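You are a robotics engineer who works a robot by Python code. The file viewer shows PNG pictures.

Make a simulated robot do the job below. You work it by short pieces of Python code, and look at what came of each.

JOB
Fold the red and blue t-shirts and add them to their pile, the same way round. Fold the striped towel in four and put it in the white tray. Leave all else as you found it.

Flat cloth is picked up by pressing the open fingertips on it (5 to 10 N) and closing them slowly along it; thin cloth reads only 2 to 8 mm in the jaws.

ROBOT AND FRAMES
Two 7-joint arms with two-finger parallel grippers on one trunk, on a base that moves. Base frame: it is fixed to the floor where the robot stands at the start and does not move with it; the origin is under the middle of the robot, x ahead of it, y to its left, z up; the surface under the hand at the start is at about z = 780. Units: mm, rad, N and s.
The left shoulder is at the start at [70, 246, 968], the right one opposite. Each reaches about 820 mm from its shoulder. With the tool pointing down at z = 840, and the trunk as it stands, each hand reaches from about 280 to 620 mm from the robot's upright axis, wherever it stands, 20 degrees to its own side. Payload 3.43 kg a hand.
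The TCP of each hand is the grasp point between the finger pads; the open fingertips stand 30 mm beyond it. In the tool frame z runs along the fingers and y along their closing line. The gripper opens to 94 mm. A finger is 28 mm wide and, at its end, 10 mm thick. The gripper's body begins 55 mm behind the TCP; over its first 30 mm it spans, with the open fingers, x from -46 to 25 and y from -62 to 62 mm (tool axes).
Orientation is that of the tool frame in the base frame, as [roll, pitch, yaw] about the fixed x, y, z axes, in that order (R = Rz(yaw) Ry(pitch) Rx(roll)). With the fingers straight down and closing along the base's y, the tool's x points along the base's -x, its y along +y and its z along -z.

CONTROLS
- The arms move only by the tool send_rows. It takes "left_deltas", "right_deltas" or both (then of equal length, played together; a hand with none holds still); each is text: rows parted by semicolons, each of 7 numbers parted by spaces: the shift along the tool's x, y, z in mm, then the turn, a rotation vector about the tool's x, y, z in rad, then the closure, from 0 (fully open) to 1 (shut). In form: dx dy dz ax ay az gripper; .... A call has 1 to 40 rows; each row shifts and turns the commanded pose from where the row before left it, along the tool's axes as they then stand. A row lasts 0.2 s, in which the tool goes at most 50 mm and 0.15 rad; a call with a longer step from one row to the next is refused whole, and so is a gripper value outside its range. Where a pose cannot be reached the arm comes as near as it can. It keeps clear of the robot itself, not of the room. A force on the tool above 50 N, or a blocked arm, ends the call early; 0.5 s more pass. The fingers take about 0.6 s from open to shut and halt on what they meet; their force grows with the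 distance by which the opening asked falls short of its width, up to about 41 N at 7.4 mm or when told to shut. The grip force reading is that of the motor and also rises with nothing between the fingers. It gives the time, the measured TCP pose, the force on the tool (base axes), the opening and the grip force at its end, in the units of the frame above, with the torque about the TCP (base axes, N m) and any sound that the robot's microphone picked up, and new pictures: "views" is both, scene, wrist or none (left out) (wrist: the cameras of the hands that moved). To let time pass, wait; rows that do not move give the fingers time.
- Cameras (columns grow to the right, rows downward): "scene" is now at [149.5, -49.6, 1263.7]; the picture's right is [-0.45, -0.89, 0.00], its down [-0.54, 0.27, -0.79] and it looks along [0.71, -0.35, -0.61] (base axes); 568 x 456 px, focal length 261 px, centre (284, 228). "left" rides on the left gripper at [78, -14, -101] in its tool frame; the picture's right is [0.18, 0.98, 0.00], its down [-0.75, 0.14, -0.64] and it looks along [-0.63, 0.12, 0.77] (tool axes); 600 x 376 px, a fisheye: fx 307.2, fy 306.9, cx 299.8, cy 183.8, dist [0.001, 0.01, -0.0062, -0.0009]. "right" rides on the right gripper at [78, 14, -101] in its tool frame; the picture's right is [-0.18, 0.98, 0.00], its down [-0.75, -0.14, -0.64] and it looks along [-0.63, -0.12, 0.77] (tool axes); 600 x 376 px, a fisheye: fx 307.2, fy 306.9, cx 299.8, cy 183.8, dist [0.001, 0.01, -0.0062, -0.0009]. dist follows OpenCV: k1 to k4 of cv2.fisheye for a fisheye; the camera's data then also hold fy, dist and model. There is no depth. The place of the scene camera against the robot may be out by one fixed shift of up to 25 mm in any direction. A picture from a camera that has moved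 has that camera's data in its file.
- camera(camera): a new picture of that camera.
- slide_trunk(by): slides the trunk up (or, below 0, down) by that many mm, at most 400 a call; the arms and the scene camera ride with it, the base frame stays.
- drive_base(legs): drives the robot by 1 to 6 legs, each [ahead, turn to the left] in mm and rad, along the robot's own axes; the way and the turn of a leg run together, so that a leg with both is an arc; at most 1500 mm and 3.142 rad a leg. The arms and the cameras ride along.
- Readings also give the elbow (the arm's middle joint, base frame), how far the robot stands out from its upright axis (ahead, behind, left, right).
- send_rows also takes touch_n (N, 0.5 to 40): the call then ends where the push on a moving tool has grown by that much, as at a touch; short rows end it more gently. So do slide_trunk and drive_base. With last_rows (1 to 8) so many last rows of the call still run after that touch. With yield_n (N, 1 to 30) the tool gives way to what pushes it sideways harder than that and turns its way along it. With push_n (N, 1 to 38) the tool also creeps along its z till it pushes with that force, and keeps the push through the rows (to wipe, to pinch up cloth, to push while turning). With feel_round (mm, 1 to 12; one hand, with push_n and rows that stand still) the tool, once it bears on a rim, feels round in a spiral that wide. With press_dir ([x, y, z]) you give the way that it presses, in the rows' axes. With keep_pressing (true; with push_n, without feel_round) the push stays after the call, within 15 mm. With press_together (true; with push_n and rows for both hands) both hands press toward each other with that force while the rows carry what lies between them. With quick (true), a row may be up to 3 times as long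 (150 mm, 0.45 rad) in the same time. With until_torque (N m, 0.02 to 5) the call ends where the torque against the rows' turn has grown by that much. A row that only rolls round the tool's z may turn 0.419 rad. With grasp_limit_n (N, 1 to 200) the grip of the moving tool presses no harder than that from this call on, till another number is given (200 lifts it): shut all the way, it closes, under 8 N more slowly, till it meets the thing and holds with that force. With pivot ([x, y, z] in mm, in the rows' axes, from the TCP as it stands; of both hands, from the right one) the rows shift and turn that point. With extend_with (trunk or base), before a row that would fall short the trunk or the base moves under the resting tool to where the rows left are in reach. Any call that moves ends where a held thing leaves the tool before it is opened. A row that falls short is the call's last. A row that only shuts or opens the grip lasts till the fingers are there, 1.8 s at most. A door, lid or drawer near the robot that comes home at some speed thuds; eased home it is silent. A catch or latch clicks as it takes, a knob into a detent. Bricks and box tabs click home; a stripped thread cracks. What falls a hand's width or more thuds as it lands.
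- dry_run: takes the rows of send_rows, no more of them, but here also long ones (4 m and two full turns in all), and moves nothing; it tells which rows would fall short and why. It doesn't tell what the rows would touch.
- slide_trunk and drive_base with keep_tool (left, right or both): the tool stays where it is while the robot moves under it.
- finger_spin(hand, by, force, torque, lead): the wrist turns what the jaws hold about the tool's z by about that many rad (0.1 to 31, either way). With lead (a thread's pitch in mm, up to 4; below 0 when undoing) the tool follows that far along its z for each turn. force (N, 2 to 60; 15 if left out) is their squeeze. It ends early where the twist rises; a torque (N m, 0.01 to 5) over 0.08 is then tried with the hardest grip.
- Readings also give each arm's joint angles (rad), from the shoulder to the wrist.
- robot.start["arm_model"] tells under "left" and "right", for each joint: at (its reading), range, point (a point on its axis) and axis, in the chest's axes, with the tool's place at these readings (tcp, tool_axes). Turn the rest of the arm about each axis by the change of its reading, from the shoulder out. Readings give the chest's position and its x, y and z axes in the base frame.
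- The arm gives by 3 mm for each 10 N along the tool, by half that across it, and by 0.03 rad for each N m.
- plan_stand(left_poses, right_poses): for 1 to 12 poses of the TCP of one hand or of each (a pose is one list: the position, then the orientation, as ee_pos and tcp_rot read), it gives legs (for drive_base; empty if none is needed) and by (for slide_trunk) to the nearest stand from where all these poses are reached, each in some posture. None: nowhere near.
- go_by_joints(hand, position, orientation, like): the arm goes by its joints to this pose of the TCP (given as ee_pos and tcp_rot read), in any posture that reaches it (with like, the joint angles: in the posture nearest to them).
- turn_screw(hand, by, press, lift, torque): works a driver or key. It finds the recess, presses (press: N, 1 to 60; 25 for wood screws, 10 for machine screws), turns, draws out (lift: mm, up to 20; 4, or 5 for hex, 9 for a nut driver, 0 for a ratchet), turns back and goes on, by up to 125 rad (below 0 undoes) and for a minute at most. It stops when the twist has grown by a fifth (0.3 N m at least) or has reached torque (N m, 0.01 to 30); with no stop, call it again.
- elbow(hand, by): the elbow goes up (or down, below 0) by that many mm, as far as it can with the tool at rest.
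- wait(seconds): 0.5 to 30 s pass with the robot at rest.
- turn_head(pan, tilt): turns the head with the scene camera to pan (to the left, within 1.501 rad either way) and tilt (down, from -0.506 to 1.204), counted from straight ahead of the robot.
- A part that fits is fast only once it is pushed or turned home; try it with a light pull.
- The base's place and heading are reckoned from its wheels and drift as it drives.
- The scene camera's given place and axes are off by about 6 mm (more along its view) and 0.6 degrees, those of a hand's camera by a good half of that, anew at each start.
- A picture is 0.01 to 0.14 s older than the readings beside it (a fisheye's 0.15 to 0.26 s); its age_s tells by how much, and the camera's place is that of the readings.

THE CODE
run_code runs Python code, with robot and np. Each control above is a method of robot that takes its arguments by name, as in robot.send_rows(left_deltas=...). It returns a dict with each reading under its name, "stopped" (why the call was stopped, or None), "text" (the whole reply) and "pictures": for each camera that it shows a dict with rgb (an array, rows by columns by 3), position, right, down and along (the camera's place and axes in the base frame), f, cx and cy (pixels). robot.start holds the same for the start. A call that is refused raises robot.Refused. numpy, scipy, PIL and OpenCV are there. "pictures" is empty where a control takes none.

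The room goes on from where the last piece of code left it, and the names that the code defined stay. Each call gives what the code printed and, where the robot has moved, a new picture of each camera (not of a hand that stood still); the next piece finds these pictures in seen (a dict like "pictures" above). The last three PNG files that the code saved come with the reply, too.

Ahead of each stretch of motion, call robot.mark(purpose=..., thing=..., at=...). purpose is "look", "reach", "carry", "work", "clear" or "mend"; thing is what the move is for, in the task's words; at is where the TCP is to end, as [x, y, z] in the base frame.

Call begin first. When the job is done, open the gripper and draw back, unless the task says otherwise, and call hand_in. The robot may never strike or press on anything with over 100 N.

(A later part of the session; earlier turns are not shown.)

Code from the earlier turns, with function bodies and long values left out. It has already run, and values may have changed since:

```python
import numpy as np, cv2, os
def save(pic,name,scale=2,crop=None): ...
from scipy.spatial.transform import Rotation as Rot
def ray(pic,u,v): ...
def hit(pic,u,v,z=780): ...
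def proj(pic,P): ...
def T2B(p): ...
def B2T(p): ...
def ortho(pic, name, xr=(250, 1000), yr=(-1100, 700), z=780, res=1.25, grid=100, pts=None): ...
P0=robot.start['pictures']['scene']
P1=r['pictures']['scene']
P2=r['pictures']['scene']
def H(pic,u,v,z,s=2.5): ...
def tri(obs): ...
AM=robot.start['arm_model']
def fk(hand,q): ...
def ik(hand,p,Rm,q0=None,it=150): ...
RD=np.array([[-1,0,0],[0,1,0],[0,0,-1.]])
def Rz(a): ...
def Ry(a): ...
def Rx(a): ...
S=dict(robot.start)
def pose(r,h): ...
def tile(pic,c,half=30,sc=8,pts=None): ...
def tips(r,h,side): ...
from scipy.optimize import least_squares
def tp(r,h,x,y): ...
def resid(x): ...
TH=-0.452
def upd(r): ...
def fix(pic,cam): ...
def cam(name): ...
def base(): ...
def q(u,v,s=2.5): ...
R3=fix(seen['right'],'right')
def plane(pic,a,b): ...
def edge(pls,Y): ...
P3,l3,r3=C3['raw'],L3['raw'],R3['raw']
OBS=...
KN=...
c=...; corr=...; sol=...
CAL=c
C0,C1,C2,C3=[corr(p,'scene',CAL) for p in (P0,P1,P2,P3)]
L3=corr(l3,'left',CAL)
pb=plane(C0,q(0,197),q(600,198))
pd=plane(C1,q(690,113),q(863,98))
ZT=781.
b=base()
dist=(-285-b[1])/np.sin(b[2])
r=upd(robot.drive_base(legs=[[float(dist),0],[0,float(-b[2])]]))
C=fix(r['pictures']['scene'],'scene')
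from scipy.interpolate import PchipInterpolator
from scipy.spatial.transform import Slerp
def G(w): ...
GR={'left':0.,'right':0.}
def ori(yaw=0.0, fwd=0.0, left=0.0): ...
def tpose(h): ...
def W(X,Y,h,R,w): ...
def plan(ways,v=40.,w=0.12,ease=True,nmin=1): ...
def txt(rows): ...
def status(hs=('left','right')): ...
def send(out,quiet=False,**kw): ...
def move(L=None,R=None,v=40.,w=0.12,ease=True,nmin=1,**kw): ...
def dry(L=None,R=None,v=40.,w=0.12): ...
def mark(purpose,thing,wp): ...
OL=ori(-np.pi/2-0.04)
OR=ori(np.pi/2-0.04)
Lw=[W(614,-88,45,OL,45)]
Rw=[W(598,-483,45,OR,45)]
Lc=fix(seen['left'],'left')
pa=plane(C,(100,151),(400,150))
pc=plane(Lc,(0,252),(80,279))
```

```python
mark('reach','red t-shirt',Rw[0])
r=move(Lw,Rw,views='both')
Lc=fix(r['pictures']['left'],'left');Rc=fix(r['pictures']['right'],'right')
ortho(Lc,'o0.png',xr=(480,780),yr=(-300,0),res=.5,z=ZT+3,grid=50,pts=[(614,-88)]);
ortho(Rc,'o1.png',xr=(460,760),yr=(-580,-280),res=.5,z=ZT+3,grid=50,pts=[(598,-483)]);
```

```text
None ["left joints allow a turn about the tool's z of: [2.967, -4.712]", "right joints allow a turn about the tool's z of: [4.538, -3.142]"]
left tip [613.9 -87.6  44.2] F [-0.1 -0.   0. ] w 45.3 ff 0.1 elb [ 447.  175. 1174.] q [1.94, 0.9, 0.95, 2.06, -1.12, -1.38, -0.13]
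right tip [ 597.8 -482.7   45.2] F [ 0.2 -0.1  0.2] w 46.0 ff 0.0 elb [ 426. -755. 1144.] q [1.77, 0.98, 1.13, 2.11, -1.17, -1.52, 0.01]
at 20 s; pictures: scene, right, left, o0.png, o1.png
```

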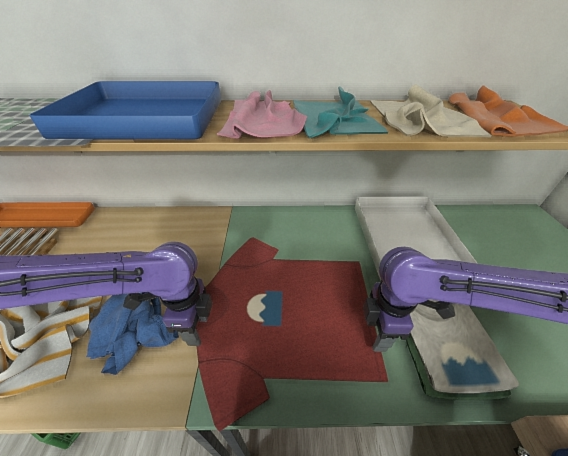

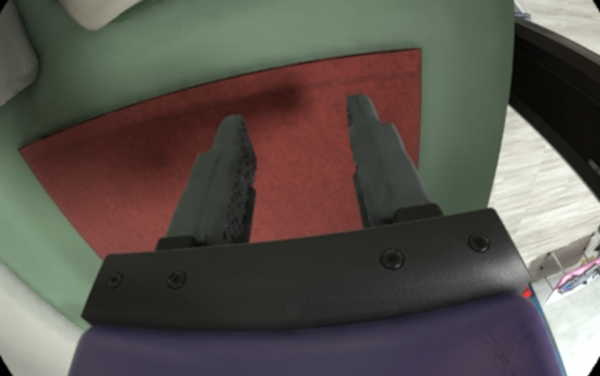

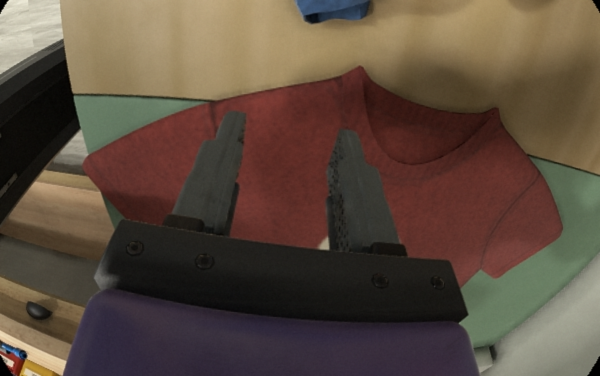

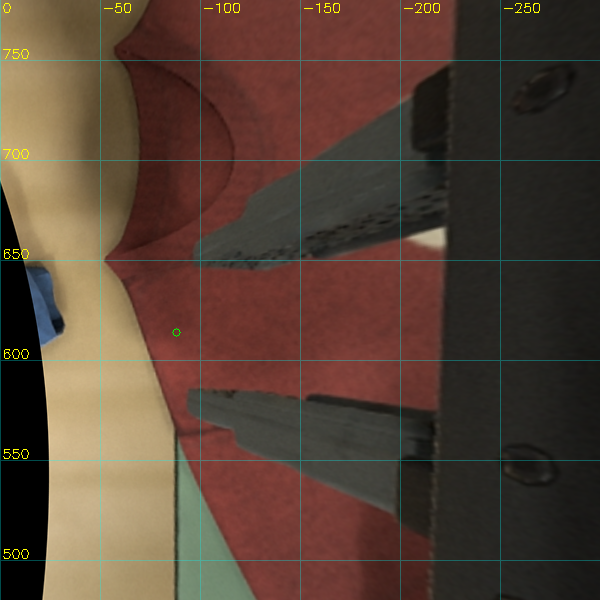

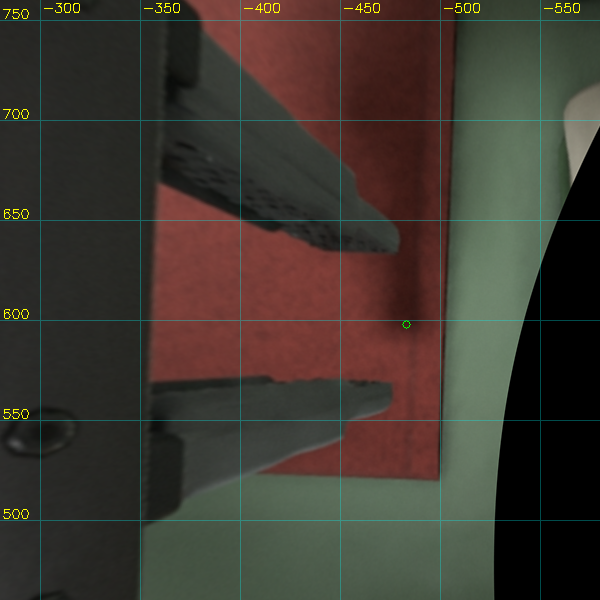

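```python
def send(out,quiet=False,**kw):
    N=len(next(iter(out.values()))); k=int(np.ceil(N/40)); m=int(np.ceil(N/k))
    for i in range(0,N,m):
        r=upd(robot.send_rows(**{h+'_deltas':txt(out[h][i:i+m]) for h in out},**kw))
        for h in out: GR[h]=float(out[h][min(i+m,N)-1][6])
        extra=[l for l in r['text'].split('\n') if not l.startswith(('left_','right_','clock','trunk','robot x','stands','chest','head','left joints','right joints'))]
        if r['stopped'] or extra: print('STOP' if r['stopped'] else '',r['stopped'],extra)
        if r['stopped']: break
    if not quiet: status(list(out))
    return r
def still(hands,gs,**kw):
    return send({h:[np.r_[np.zeros(6),g] for g in gs] for h in hands},**kw)
Lw=[W(614,-91,7,OL,45)]; Rw=[W(598,-484,7,OR,45)]
mark('reach','red t-shirt',Rw[0])
move(Lw,Rw,v=20,ease=False)
r=still(['left','right'],[G(45)]*5,push_n=8); print(S['clock'])
r=still(['left','right'],[G(w) for w in (39,33,27,21,15,9,0,0)],push_n=8); print(S['clock'])
```

```text
left tip [613.8 -91.1   7.6] F [-0.  -0.4  0.7] w 45.3 ff 0.1 elb [ 459.  166. 1157.] q [1.85, 0.86, 0.93, 2.03, -1.23, -1.31, -0.11]
right tip [ 598.1 -483.4    7.7] F [ 0.4 -0.4  0.4] w 46.0 ff 0.1 elb [ 434. -750. 1129.] q [1.7, 0.95, 1.09, 2.07, -1.27, -1.44, -0.01]
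left tip [614.1 -91.4   1.7] F [0.1 0.  9.3] w 45.3 ff 0.0 elb [ 460.  165. 1155.] q [1.84, 0.85, 0.93, 2.02, -1.25, -1.3, -0.11]
right tip [ 597.9 -484.     1.1] F [ 0.7 -0.3  9.1] w 43.0 ff 0.6 elb [ 436. -749. 1127.] q [1.7, 0.94, 1.08, 2.07, -1.3, -1.42, -0.01]
22.4
left tip [614.4 -91.7   1.8] F [-0.8  0.3  8. ] w 3.9 ff 41.6 elb [ 460.  165. 1156.] q [1.84, 0.85, 0.92, 2.02, -1.24, -1.29, -0.12]
right tip [ 597.8 -483.7    1.3] F [0.1 0.2 6.8] w 3.2 ff 41.7 elb [ 435. -749. 1128.] q [1.7, 0.95, 1.08, 2.07, -1.29, -1.41, -0.01]
26.0
at 26 s; pictures: scene, right, left
```

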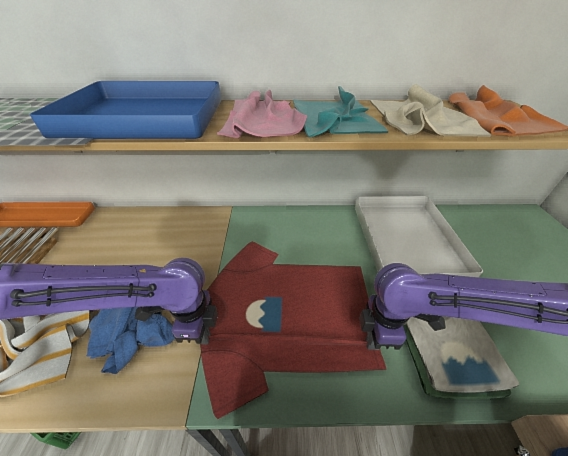

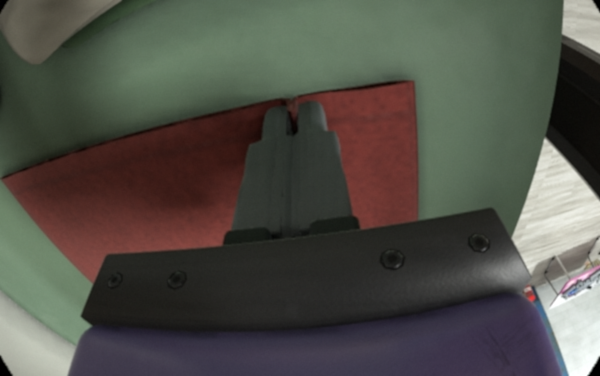

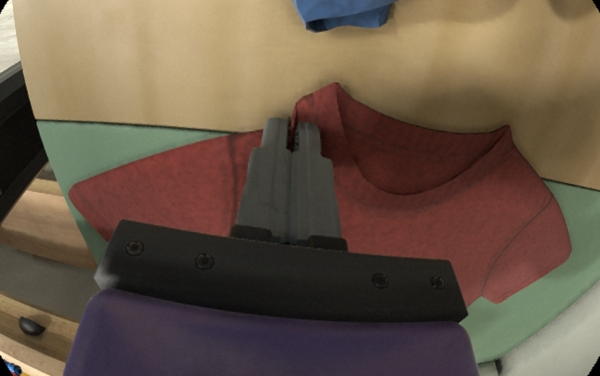

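```python
OL=ori(-np.pi/2); OR=ori(np.pi/2)
Lw=[W(600,-90,110,ori(-np.pi/2-0.03),0),W(545,-89,280,OL,0),W(455,-88,370,OL,0)]
Rw=[W(588,-485,110,ori(np.pi/2-0.03),0),W(538,-485,280,OR,0),W(455,-485,370,OR,0)]
dry(Lw,Rw,v=32)
mark('work','red t-shirt',Rw[-1])
r=move(Lw,Rw,v=32)
```

```text
15 every row is in reach
left tip [456.3 -88.3 366.9] F [-0.2 -0.4 -0.6] w 3.9 ff 41.4 elb [ 331.  204. 1264.] q [2.7, 1.07, 1.31, 2.24, 0.16, -2.3, 0.49]
right tip [ 455.5 -486.   366.9] F [-0.2  0.7 -0.8] w 3.2 ff 40.8 elb [ 318. -773. 1258.] q [2.7, 1.09, 1.3, 2.24, 0.15, -2.32, 0.47]
at 29 s; pictures: scene, right, left
```

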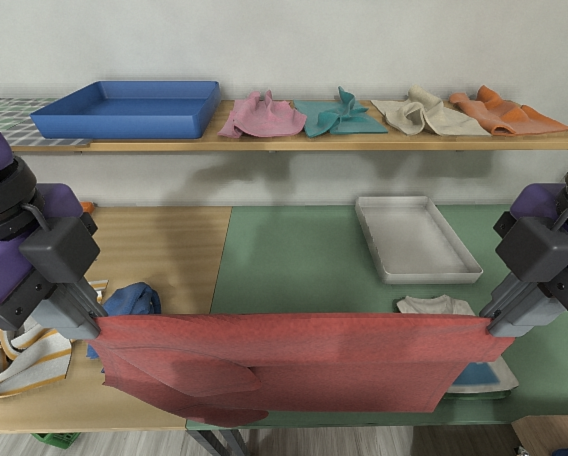

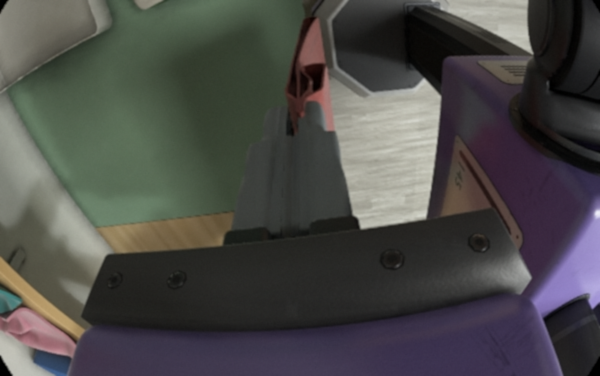

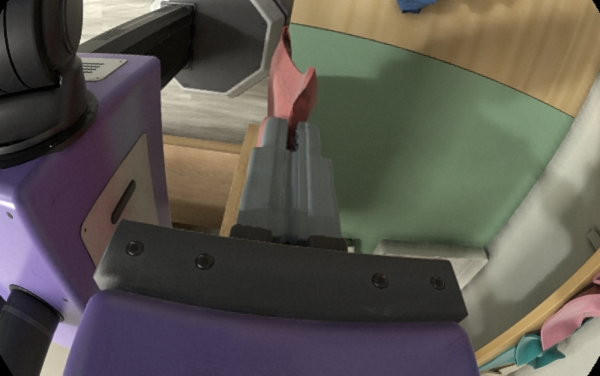

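```python
Lw=[W(462,-88,340,OL,0),W(560,-88,262,OL,0),W(700,-88,130,OL,0),W(790,-88,35,OL,0),W(810,-88,11,OL,0)]
Rw=[(p+[0,-397,0],OR,g) for p,_,g in Lw]
dry(Lw,Rw,v=28)
mark('work','red t-shirt',Rw[-1])
r=move(Lw,Rw,v=28)
C=cam('scene'); ortho(C,'o0.png',xr=(400,1000),yr=(-700,100),res=.8,z=ZT+4);
```

```text
21 every row is in reach
left tip [810.3 -86.5  11.8] F [-0.5 -0.4 -0.2] w 3.9 ff 41.4 elb [ 524.   66. 1101.] q [1.53, 0.47, 1.29, 1.05, -1.0, -1.53, -0.53]
right tip [ 809.2 -485.    10.2] F [-0.2  0.8 -0.1] w 3.2 ff 41.3 elb [ 519. -629. 1099.] q [1.52, 0.44, 1.29, 1.01, -0.99, -1.54, -0.57]
at 36 s; pictures: scene, right, left, o0.png
```

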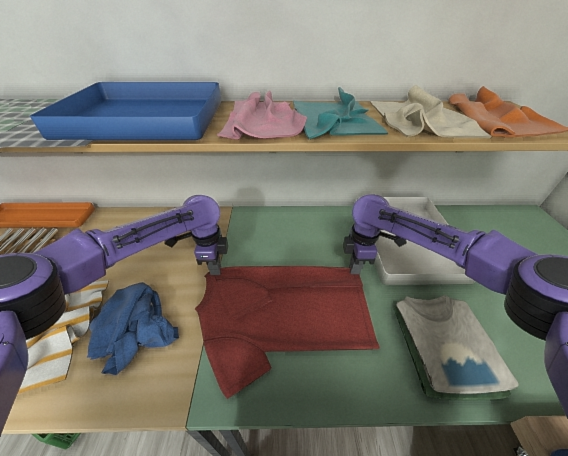

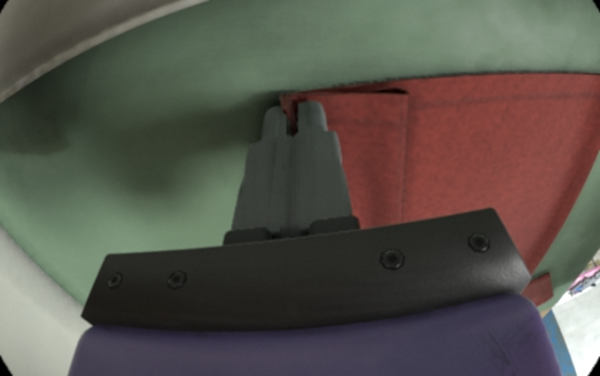

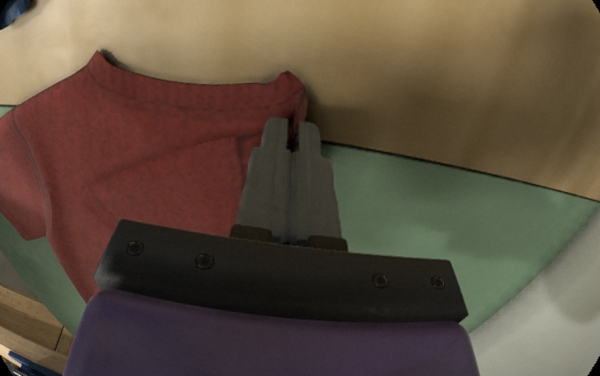

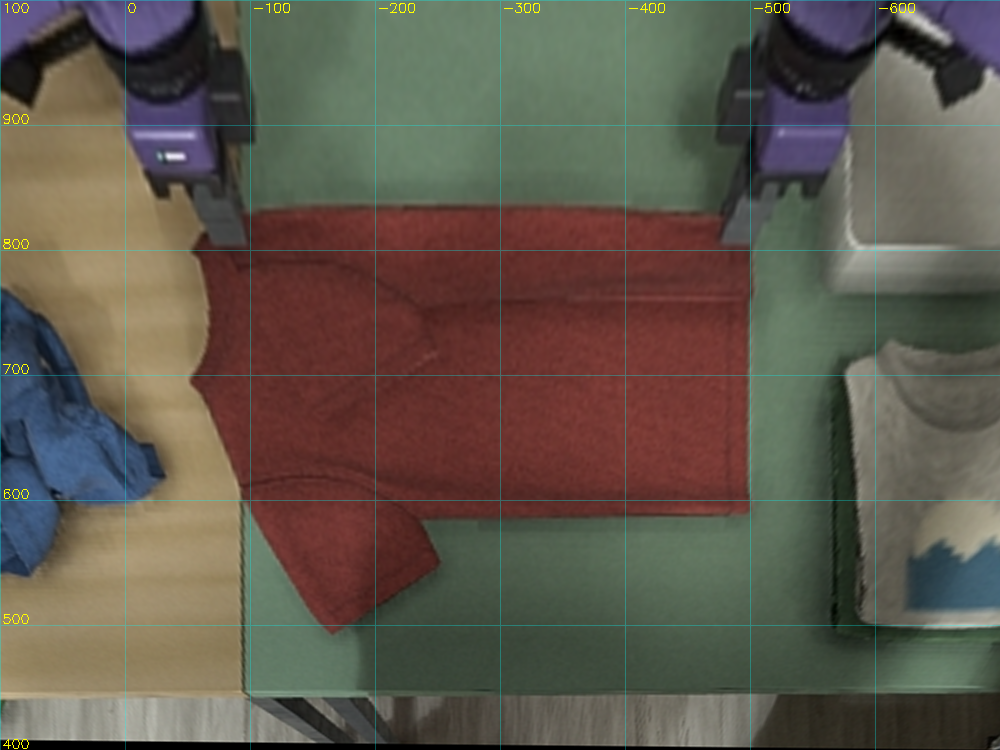

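```python
Lw=[W(811,-88,12,OL,24),W(812,-88,55,OL,26)]; Rw=[W(811,-485,12,OR,24),W(812,-485,55,OR,26)]
mark('clear','red t-shirt',Rw[-1])
still(['left','right'],[G(12),G(24)],quiet=True)
Lw=[W(814,-88,50,OL,26),W(740,-110,75,OL,32),W(560,-160,60,OL,36),W(516,-168,25,OL,36)]
Rw=[W(814,-485,50,OR,26),W(770,-484,70,OR,26),W(640,-482,55,OR,26),W(602,-481,25,OR,26)]
mark('reach','red t-shirt',Rw[-1])
r=move(Lw,Rw,v=38,views='both')
Lc=fix(r['pictures']['left'],'left');Rc=fix(r['pictures']['right'],'right')
a=ortho(Lc,'o1.png',xr=(450,850),yr=(-300,0),res=.5,z=ZT+3,grid=50,pts=[(516,-168)]);
b=ortho(Rc,'o2.png',xr=(450,850),yr=(-580,-280),res=.5,z=ZT+3,grid=50,pts=[(602,-481)]);
C=fix(r['pictures']['scene'],'scene'); ortho(C,'o0.png',xr=(400,1000),yr=(-700,100),res=.8,z=ZT+4);
```

```text
left tip [ 516.3 -168.1   26.2] F [-0.2  0.2 -0.4] w 35.0 ff 0.1 elb [ 479.  144. 1145.] q [1.75, 0.76, 1.1, 2.3, -1.29, -1.46, 0.39]
right tip [ 601.9 -481.5   25.9] F [-0.3  0.5  0.3] w 24.4 ff 0.0 elb [ 432. -752. 1132.] q [1.71, 0.96, 1.14, 2.08, -1.22, -1.49, -0.04]
at 49 s; pictures: scene, right, left, o1.png, o2.png, o0.png
```

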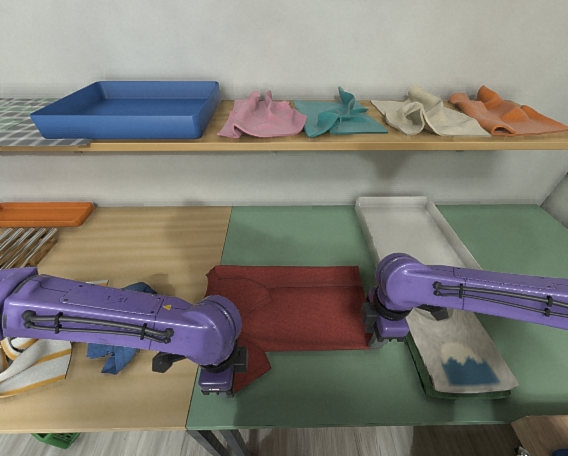

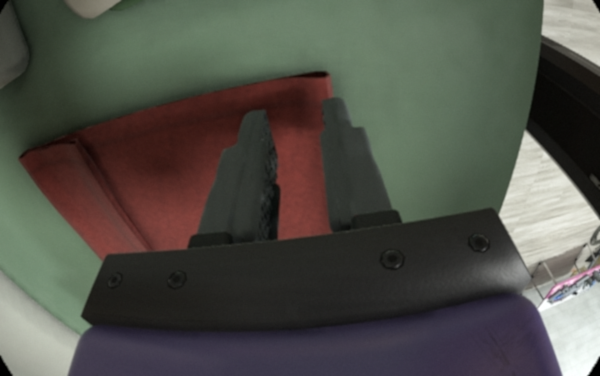

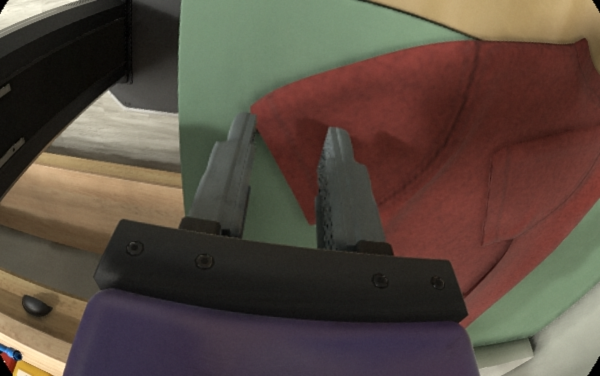

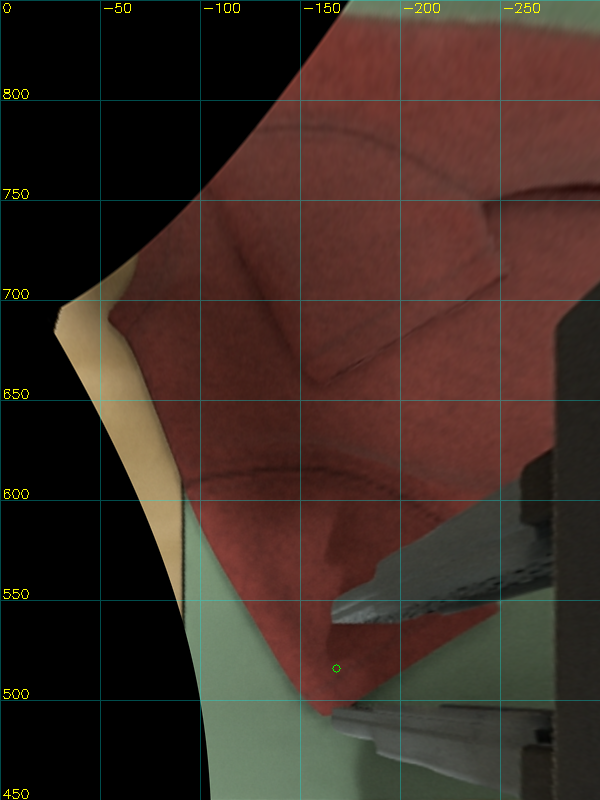

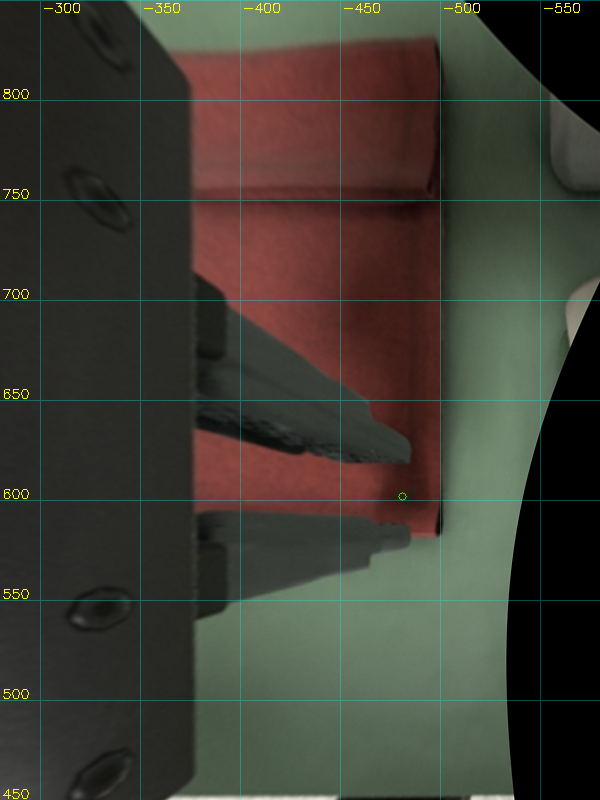

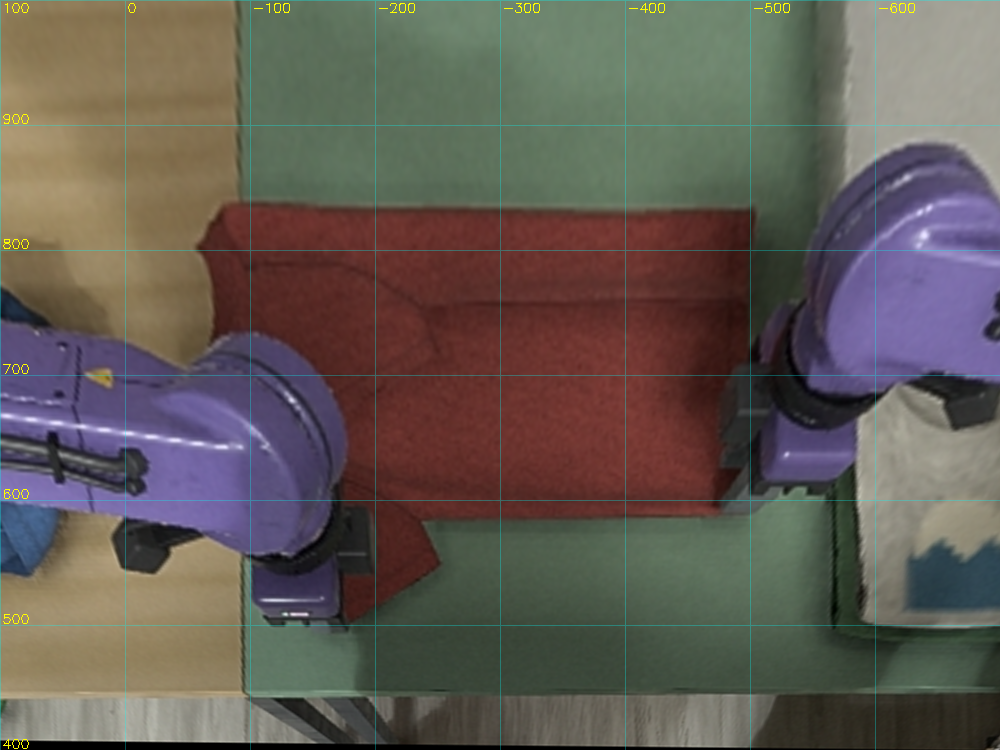

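```python
def pinch(hands,F=8,pre=4):
    w0={h:94*(1-GR[h]) for h in hands}; n=int(max(2,min(np.ceil(max(w0.values())/7),min(w0.values())/4.2)))
    out={h:[np.r_[np.zeros(6),GR[h]]]*pre+[np.r_[np.zeros(6),G(w0[h]*(1-(i+1)/n))] for i in range(n)]+[np.r_[np.zeros(6),1.]] for h in hands}
    return send(out,push_n=F)
Lw=[W(518,-166,7,OL,36)]; Rw=[W(600,-483,7,OR,26)]
mark('reach','red t-shirt',Rw[-1])
move(Lw,Rw,v=12,ease=False,quiet=True)
r=pinch(['left','right'])
Lc=cam('left');Rc=cam('right')
a=ortho(Lc,'o1.png',xr=(450,850),yr=(-300,0),res=.5,z=ZT+3,grid=50);
b=ortho(Rc,'o2.png',xr=(450,850),yr=(-580,-280),res=.5,z=ZT+3,grid=50);
```

```text
left tip [ 517.1 -166.5    1.9] F [-1.5  0.2  7.1] w 2.3 ff 41.3 elb [ 483.  141. 1134.] q [1.7, 0.75, 1.06, 2.28, -1.38, -1.4, 0.37]
right tip [ 600.3 -482.6    0.9] F [-0.7 -1.3  9.2] w 2.3 ff 40.8 elb [ 436. -748. 1124.] q [1.67, 0.94, 1.11, 2.05, -1.3, -1.44, -0.04]
at 54 s; pictures: scene, right, left, o1.png, o2.png
```

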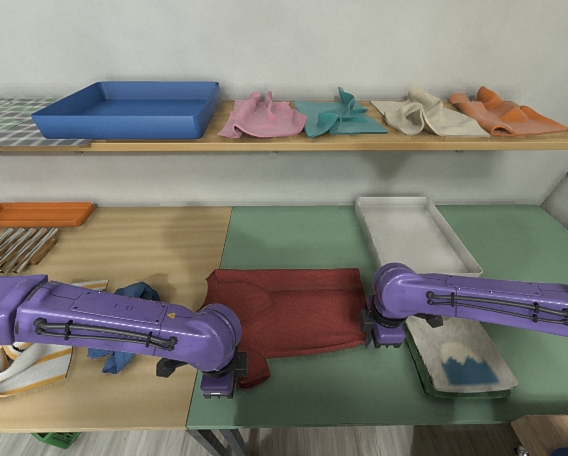

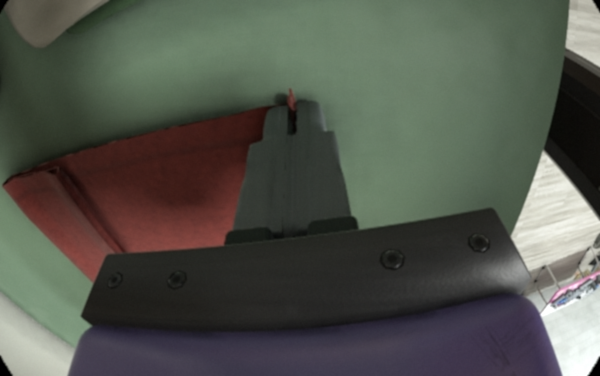

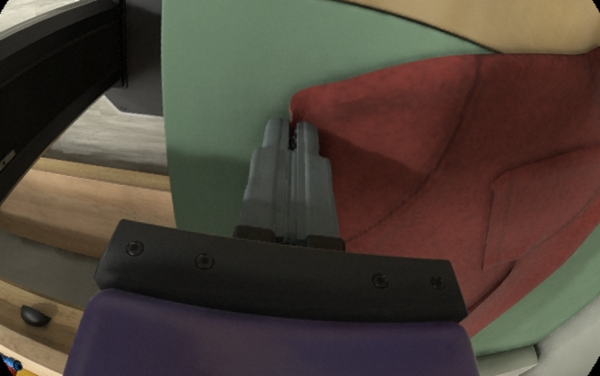

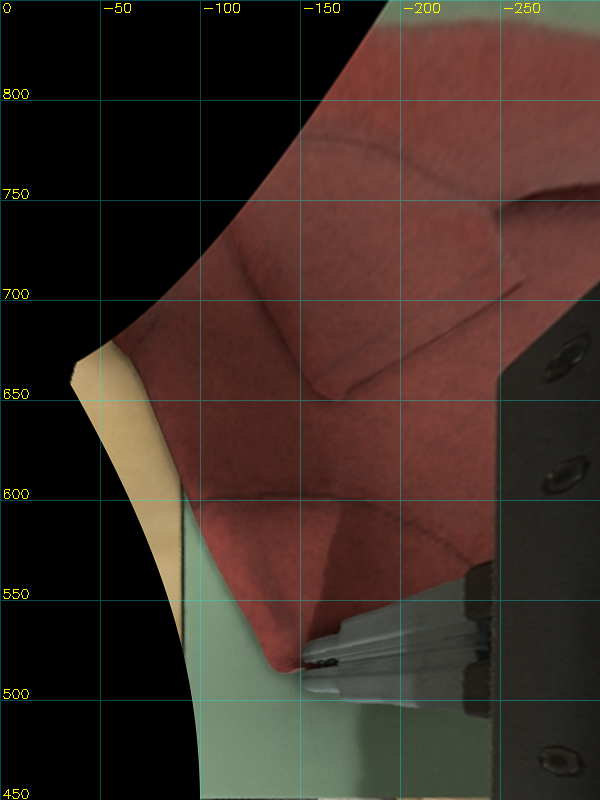

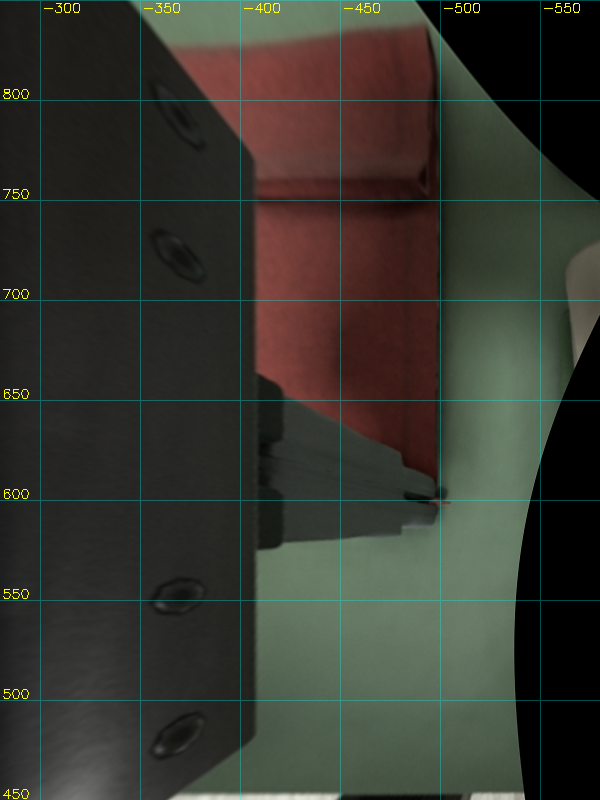

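```python
Lw=[W(552,-166,64,OL,0),W(640,-166,110,ori(-np.pi/2,-0.08),0),W(725,-166,70,ori(-np.pi/2,-0.18),0),W(764,-166,15,ori(-np.pi/2,-0.25),0)]
Rw=[W(612,-483,25,OR,0),W(645,-483,42,ori(np.pi/2,-0.12),0),W(676,-483,30,ori(np.pi/2,-0.28),0),W(692,-483,13,ori(np.pi/2,-0.4),0)]
dry(Lw,Rw,v=24)
mark('work','red t-shirt',Lw[-1])
r=move(Lw,Rw,v=24)
C=cam('scene'); ortho(C,'o0.png',xr=(500,950),yr=(-600,0),res=.6,z=ZT+6,grid=50);
```

```text
16 every row is in reach
left tip [ 764.  -165.    12.2] F [-0.3 -0.3  1. ] w 2.3 ff 40.9 elb [ 540.    1. 1098.] q [1.53, 0.23, 1.22, 0.87, -0.66, -1.78, -0.42]
right tip [ 691.9 -483.     9. ] F [-0.8 -0.   0.2] w 2.3 ff 40.9 elb [ 510. -650. 1109.] q [1.58, 0.52, 1.17, 1.21, -0.59, -1.85, -0.38]
at 60 s; pictures: scene, right, left, o0.png
```

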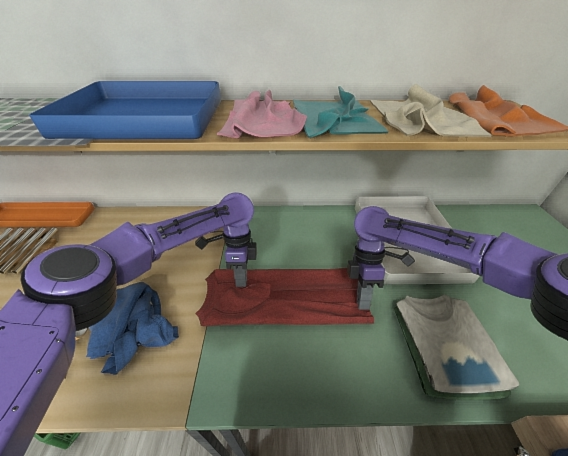

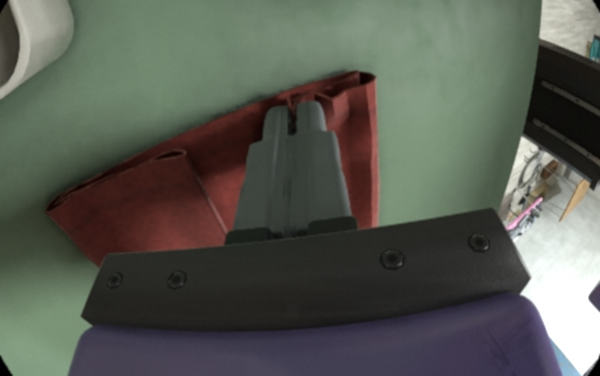

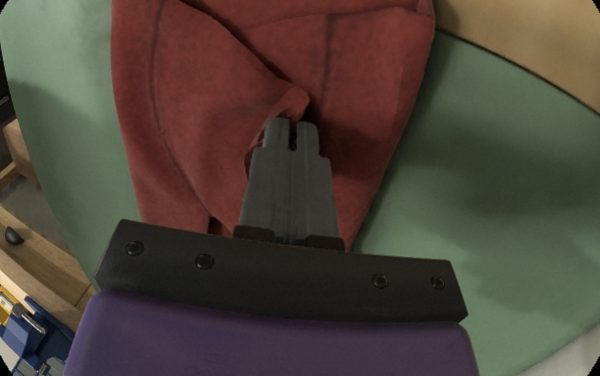

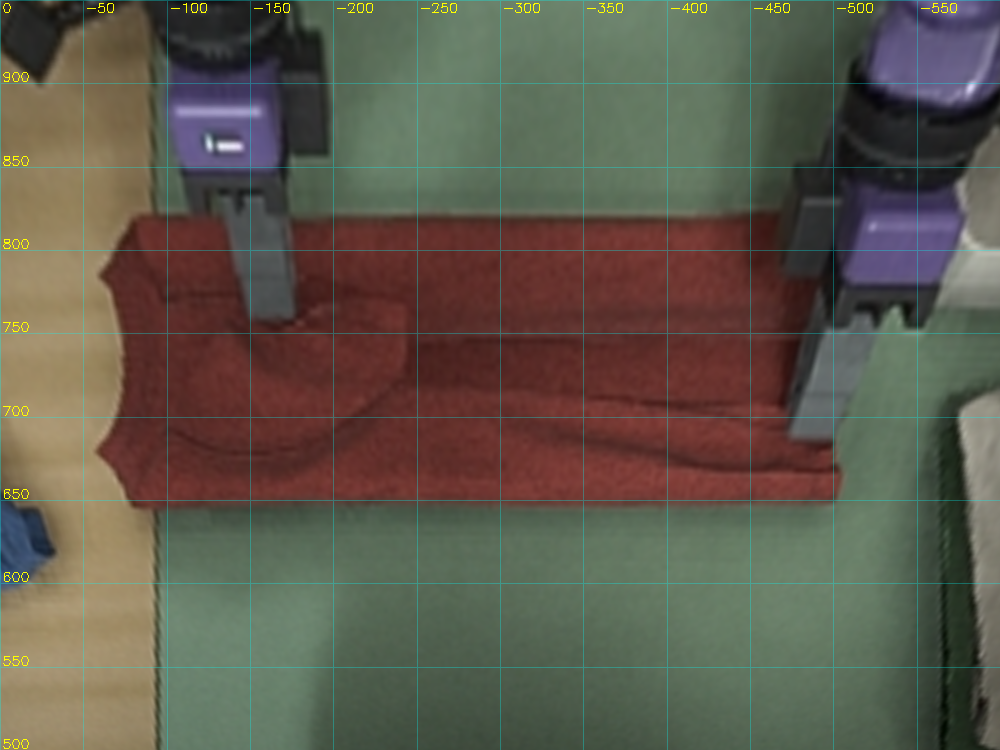

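```python
Lw=[W(775,-166,15,ori(-np.pi/2,-0.22),0)]; Rw=[W(702,-483,13,ori(np.pi/2,-0.4),0)]
mark('work','red t-shirt',Lw[-1])
move(Lw,Rw,v=8,ease=False,quiet=True)
Lw=[W(790,-166,35,ori(-np.pi/2,-0.12),24),W(780,-130,100,ori(-np.pi/2-0.2,0),30)]; Rw=[W(716,-483,32,ori(np.pi/2,-0.35),24),W(690,-440,110,ori(np.pi/2-0.3,0),30)]
mark('clear','red t-shirt',Lw[-1])
still(['left','right'],[G(22)],quiet=True)
r=move(Lw,Rw,v=30)
C=cam('scene'); ortho(C,'o0.png',xr=(500,950),yr=(-600,0),res=.6,z=ZT+6,grid=50);
def segd(a,b,c,d):
    t=np.linspace(0,1,15)[:,None]; A=a+(b-a)*t; B=c+(d-c)*t; return np.linalg.norm(A[:,None]-B[None],axis=2).min()
def arm(h,wp,b,zc,q0=None):
    Rb=Rz(b[2]); o=np.array([b[0],b[1],zc]); tcp=wp[0]-30*wp[1][:,2]
    qq,e,pts=ik(h,Rb.T@(tcp-o),Rb.T@wp[1],S[h+'_joint angles'] if q0 is None else q0)
    P=pts@Rb.T+o; R=wp[1]
    caps=[(P[1],P[3],60),(P[3],P[5],48),(P[5],tcp-100*R[:,2],52),(tcp-75*R[:,2]-10*R[:,0]+35*R[:,1],tcp-75*R[:,2]-10*R[:,0]-35*R[:,1],38),(tcp+R@[88,0,-112],tcp+R@[50,0,-140],28)]
    return qq,e,P,caps
def check(Ls,Rs,b,zc):
    ql=qr=None
    for a,c in zip(Ls,Rs):
        ql,el,Pl,cl=arm('left',a,b,zc,ql); qr,er,Pr,cr=arm('right',c,b,zc,qr)
        d=min((segd(x[0],x[1],y[0],y[1])-x[2]-y[2],i,j) for i,x in enumerate(cl) for j,y in enumerate(cr))
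        dv=min(segd(y[0],y[1],np.array([260,Y,990.]),np.array([375,Y,990.]))-y[2]-22 for y in cr for Y in (-680,-720,-760))
        print('err %.0f %.0f'%(el,er),'gap %.0f'%d[0],d[1:],'vise %.0f'%dv,'j4',ql[3].round(2),qr[3].round(2),'j7',ql[6].round(2),qr[6].round(2),'elb',Pl[3].round(0),Pr[3].round(0))
b=(208,-295,-0.4)
for ty in (np.pi,):
  for tl in (0.4,0.7):
    print(tl)
    check([W(803,Y,h,ori(-ty),30) for Y,h in((-90,2),(-283,190),(-478,20),(-290,10))],[W(666,Y,h,ori(0,tl),30) for Y,h in((-90,2),(-283,190),(-478,20),(-290,10))],b,1118)
```

```text
left tip [ 780.  -129.5   99.8] F [-0.1 -0.  -0.2] w 28.3 ff 0.0 elb [ 518.   77. 1151.] q [1.72, 0.5, 1.28, 1.28, -0.87, -1.68, -0.5]
right tip [ 690.  -439.9  109.6] F [ 0.2 -0.1 -0.4] w 28.3 ff 0.0 elb [ 479. -689. 1186.] q [1.9, 0.67, 1.14, 1.72, -0.87, -1.58, 0.15]
0.4
err 0 251 gap 81 (2, 3) vise 78 j4 1.74 0.91 j7 -1.89 1.79 elb [ 563.  121. 1105.] [ 425. -510.  972.]
err 0 0 gap 81 (2, 3) vise 56 j4 1.6 1.56 j7 -1.35 1.99 elb [ 636.    7. 1166.] [ 456. -564. 1038.]
err 0 0 gap 81 (2, 3) vise -61 j4 0.91 1.84 j7 -1.49 1.39 elb [ 641. -190. 1082.] [ 340. -702.  933.]
err 0 0 gap 81 (2, 3) vise 36 j4 1.55 1.51 j7 -1.52 1.65 elb [ 644.   -6. 1093.] [ 401. -568.  934.]
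0.7
err 0 211 gap 112 (2, 3) vise 79 j4 1.74 1.03 j7 -1.89 1.8 elb [ 563.  121. 1105.] [ 383. -492.  921.]
err 0 0 gap 111 (1, 3) vise 68 j4 1.6 1.79 j7 -1.35 1.73 elb [ 636.    7. 1166.] [ 400. -518.  934.]
err 0 0 gap 112 (2, 3) vise -58 j4 0.91 2.02 j7 -1.49 1.34 elb [ 641. -190. 1082.] [ 294. -715.  910.]
err 0 0 gap 112 (2, 3) vise 36 j4 1.55 1.68 j7 -1.52 1.58 elb [ 644.   -6. 1093.] [ 355. -572.  890.]
at 67 s; pictures: scene, right, left, o0.png
```

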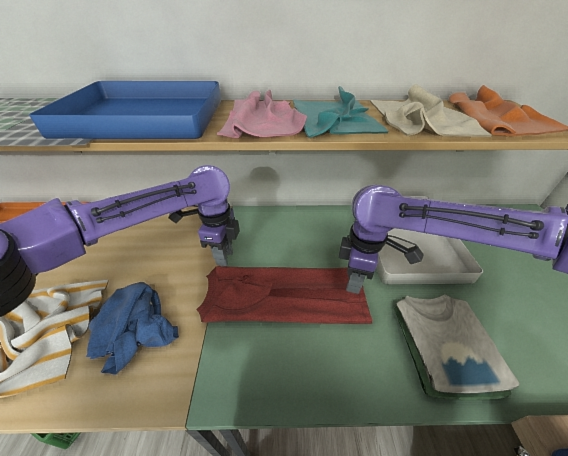

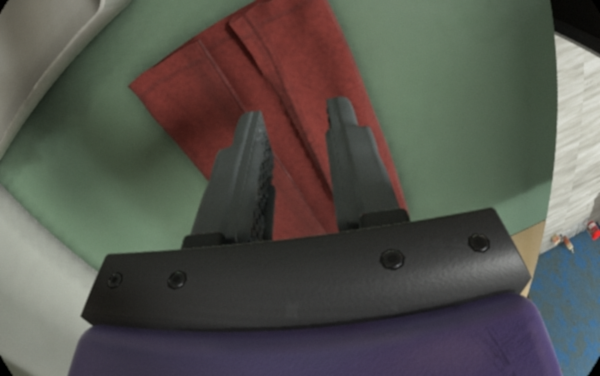

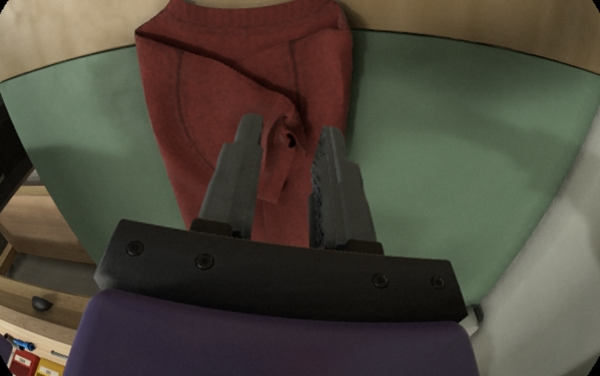

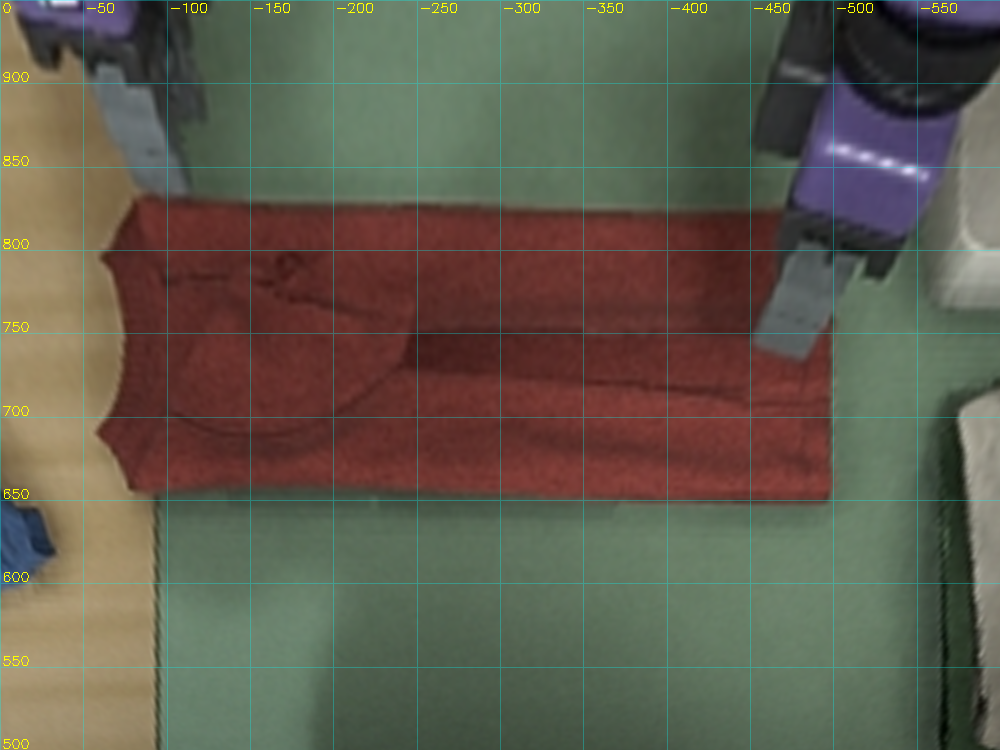

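```python
def ik(hand,p,Rm,q0=None,it=200,ez=20.):
    m=AM[hand]; q=np.array(m['at'] if q0 is None else q0,float); rg=np.array(m['range'])
    for k in range(it):
        P,R,pts,axs=fk(hand,q)
        e=np.r_[p-P,200*Rot.from_matrix(Rm@R.T).as_rotvec()]
        J=np.vstack([np.cross(axs,P-pts).T,200*axs.T])
        je=np.r_[np.cross(axs[:3],pts[3]-pts[:3])[:,2],0,0,0,0]
        wgt=0.05 if k<it-30 else 0.002
        A=np.vstack([J,wgt*je]); bb=np.r_[e,wgt*(ez-pts[3][2])]
        free=np.ones(7)
        for _ in range(2):
            Af=A*free; dq=np.linalg.solve(Af.T@Af+30*np.eye(7),Af.T@bb)
            free=free*~(((q<=rg[:,0]+0.031)&(dq<0))|((q>=rg[:,1]-0.031)&(dq>0)))
        dq*=min(1,0.25/(np.abs(dq).max()+1e-9))
        q=np.clip(q+dq,rg[:,0]+0.03,rg[:,1]-0.03)
        if np.abs(dq).max()<2e-4: break
    return q,np.linalg.norm(e),pts
for hd in (-0.3,-0.42):
    b=(208,-295,hd); print(hd)
    pts=((-490,2),(-490,215),(-280,15))
    check([W(804,Y,h,ori(-np.pi,0.12),30) for Y,h in pts],[W(668,Y,h,ori(0,0.2),30) for Y,h in pts],b,1118)
for hd in (-0.42,-0.6):
    b=(208,-295,hd); print('pile',hd)
    pts=((490,270),(700,60))
    check([W(X,-580,h,Rz(np.pi/2)@ori(-np.pi,0.12),30) for X,h in pts],[W(X,-716,h,Rz(np.pi/2)@ori(0,0.2),30) for X,h in pts],b,1118)
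```

```text
-0.3
err 0 0 gap 24 (1, 2) vise 60 j4 0.72 1.77 j7 -1.86 1.41 elb [ 578. -257. 1138.] [ 432. -728. 1138.]
err 0 0 gap 27 (1, 2) vise 59 j4 0.76 1.8 j7 -1.28 1.65 elb [ 607. -211. 1138.] [ 418. -745. 1138.]
err 0 0 gap 38 (1, 2) vise 101 j4 1.56 1.42 j7 -1.55 1.68 elb [ 628.   -6. 1138.] [ 492. -562. 1138.]
-0.42
err 0 0 gap 40 (1, 2) vise 61 j4 1.01 1.63 j7 -1.56 1.32 elb [ 637. -217. 1138.] [ 413. -710. 1138.]
err 0 0 gap 36 (1, 2) vise 60 j4 1.04 1.66 j7 -1.13 1.56 elb [ 648. -190. 1138.] [ 399. -728. 1138.]
err 0 0 gap 41 (2, 2) vise 106 j4 1.71 1.28 j7 -1.48 1.56 elb [ 645.    2. 1138.] [ 462. -545. 1138.]
pile -0.42
err 0 0 gap 41 (2, 2) vise 77 j4 1.24 1.91 j7 1.66 -0.25 elb [ 576. -305. 1149.] [ 190. -838. 1138.]
err 0 0 gap 41 (2, 2) vise 58 j4 0.69 1.03 j7 0.21 -1.1 elb [ 578. -304. 1138.] [ 374. -756. 1138.]
pile -0.6
err 0 0 gap 41 (2, 2) vise 86 j4 1.46 1.73 j7 1.83 -0.28 elb [ 622. -324. 1145.] [ 186. -822. 1138.]
err 0 0 gap 41 (2, 2) vise 67 j4 1.11 0.53 j7 0.47 -1.44 elb [ 652. -283. 1138.] [ 389. -662. 1138.]
at 67 s; pictures: none, as the robot has not moved
```

```python
def carried(wp,bn):
    # the pose to take now, so that after the base has gone to bn the hand is at wp
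    b=base(); Rr=Rz(b[2]-bn[2]); p=Rr@(wp[0]-[bn[0],bn[1],0])+[b[0],b[1],0]
    return (p,Rr@wp[1],wp[2])
OF=ori(-np.pi,0.12); ON=ori(0,0.25)
bn=(208,-295.5,-0.42)
Lw=[carried(W(803,-485,55,OF,28),bn)]; Rw=[carried(W(668,-485,55,ON,28),bn)]
print(Lw[0][0],Rw[0][0]); dry(Lw,Rw)
mark('reach','red t-shirt',W(668,-485,55,ON,28))
move(Lw,Rw,v=32)
```

```text
[ 802.1 -223.   836. ] [ 678.  -276.2  836. ]
11 every row is in reach
left tip [ 802.  -223.1   55.3] F [-0.6 -0.1  0.1] w 28.3 ff 0.1 elb [ 541.   -2. 1112.] q [1.57, 0.22, 1.37, 1.09, -1.11, -1.62, -1.37]
right tip [ 677.7 -276.4   54.6] F [ 0.4 -0.4 -0.5] w 28.3 ff 0.1 elb [ 523. -582. 1193.] q [1.88, 0.26, 1.04, 1.73, -1.24, -1.13, 1.33]
at 70 s; pictures: scene, right, left
```

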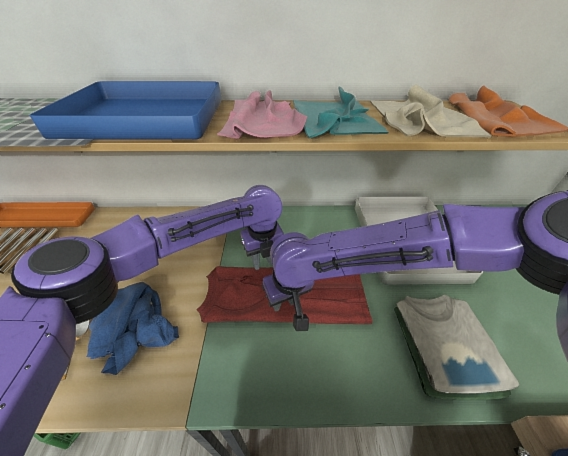

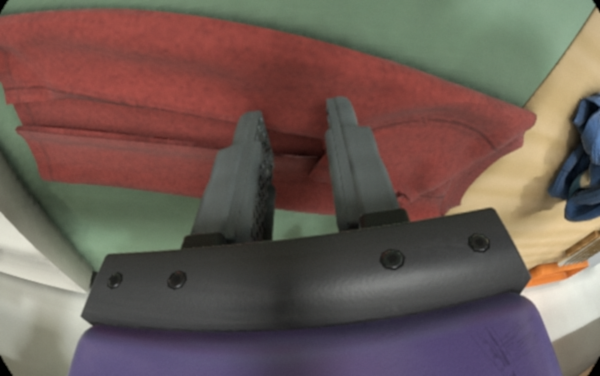

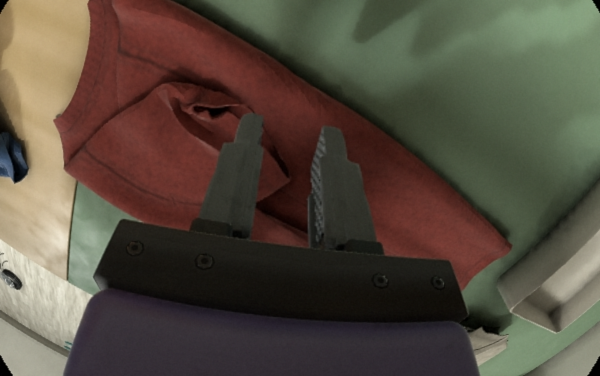

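```python
b=base()
r=upd(robot.drive_base(legs=[[0,float(bn[2]-b[2])],[28,0]])); print(r['stopped'],base().round(3).tolist()); status()
C=fix(r['pictures']['scene'],'scene'); ortho(C,'o0.png',xr=(400,1000),yr=(-900,0),res=.8,z=ZT+4);
Lc=cam('left');Rc=cam('right')
a=ortho(Lc,'o1.png',xr=(600,900),yr=(-650,-250),res=.5,z=ZT+5,grid=50);
b=ortho(Rc,'o2.png',xr=(600,900),yr=(-650,-250),res=.5,z=ZT+5,grid=50);
```

```text
None [205.136, -289.252, -0.412]
left tip [ 798.5 -484.9   56. ] F [-0.   0.1 -0.6] w 28.3 ff 0.1 elb [ 647. -178. 1113.] q [1.57, 0.22, 1.37, 1.09, -1.11, -1.61, -1.37]
right tip [ 663.6 -484.8   55.2] F [-0.  -0.7 -0.4] w 28.3 ff 0.0 elb [ 401. -703. 1194.] q [1.89, 0.26, 1.04, 1.73, -1.24, -1.13, 1.34]
at 73 s; pictures: scene, right, left, o0.png, o1.png, o2.png
```

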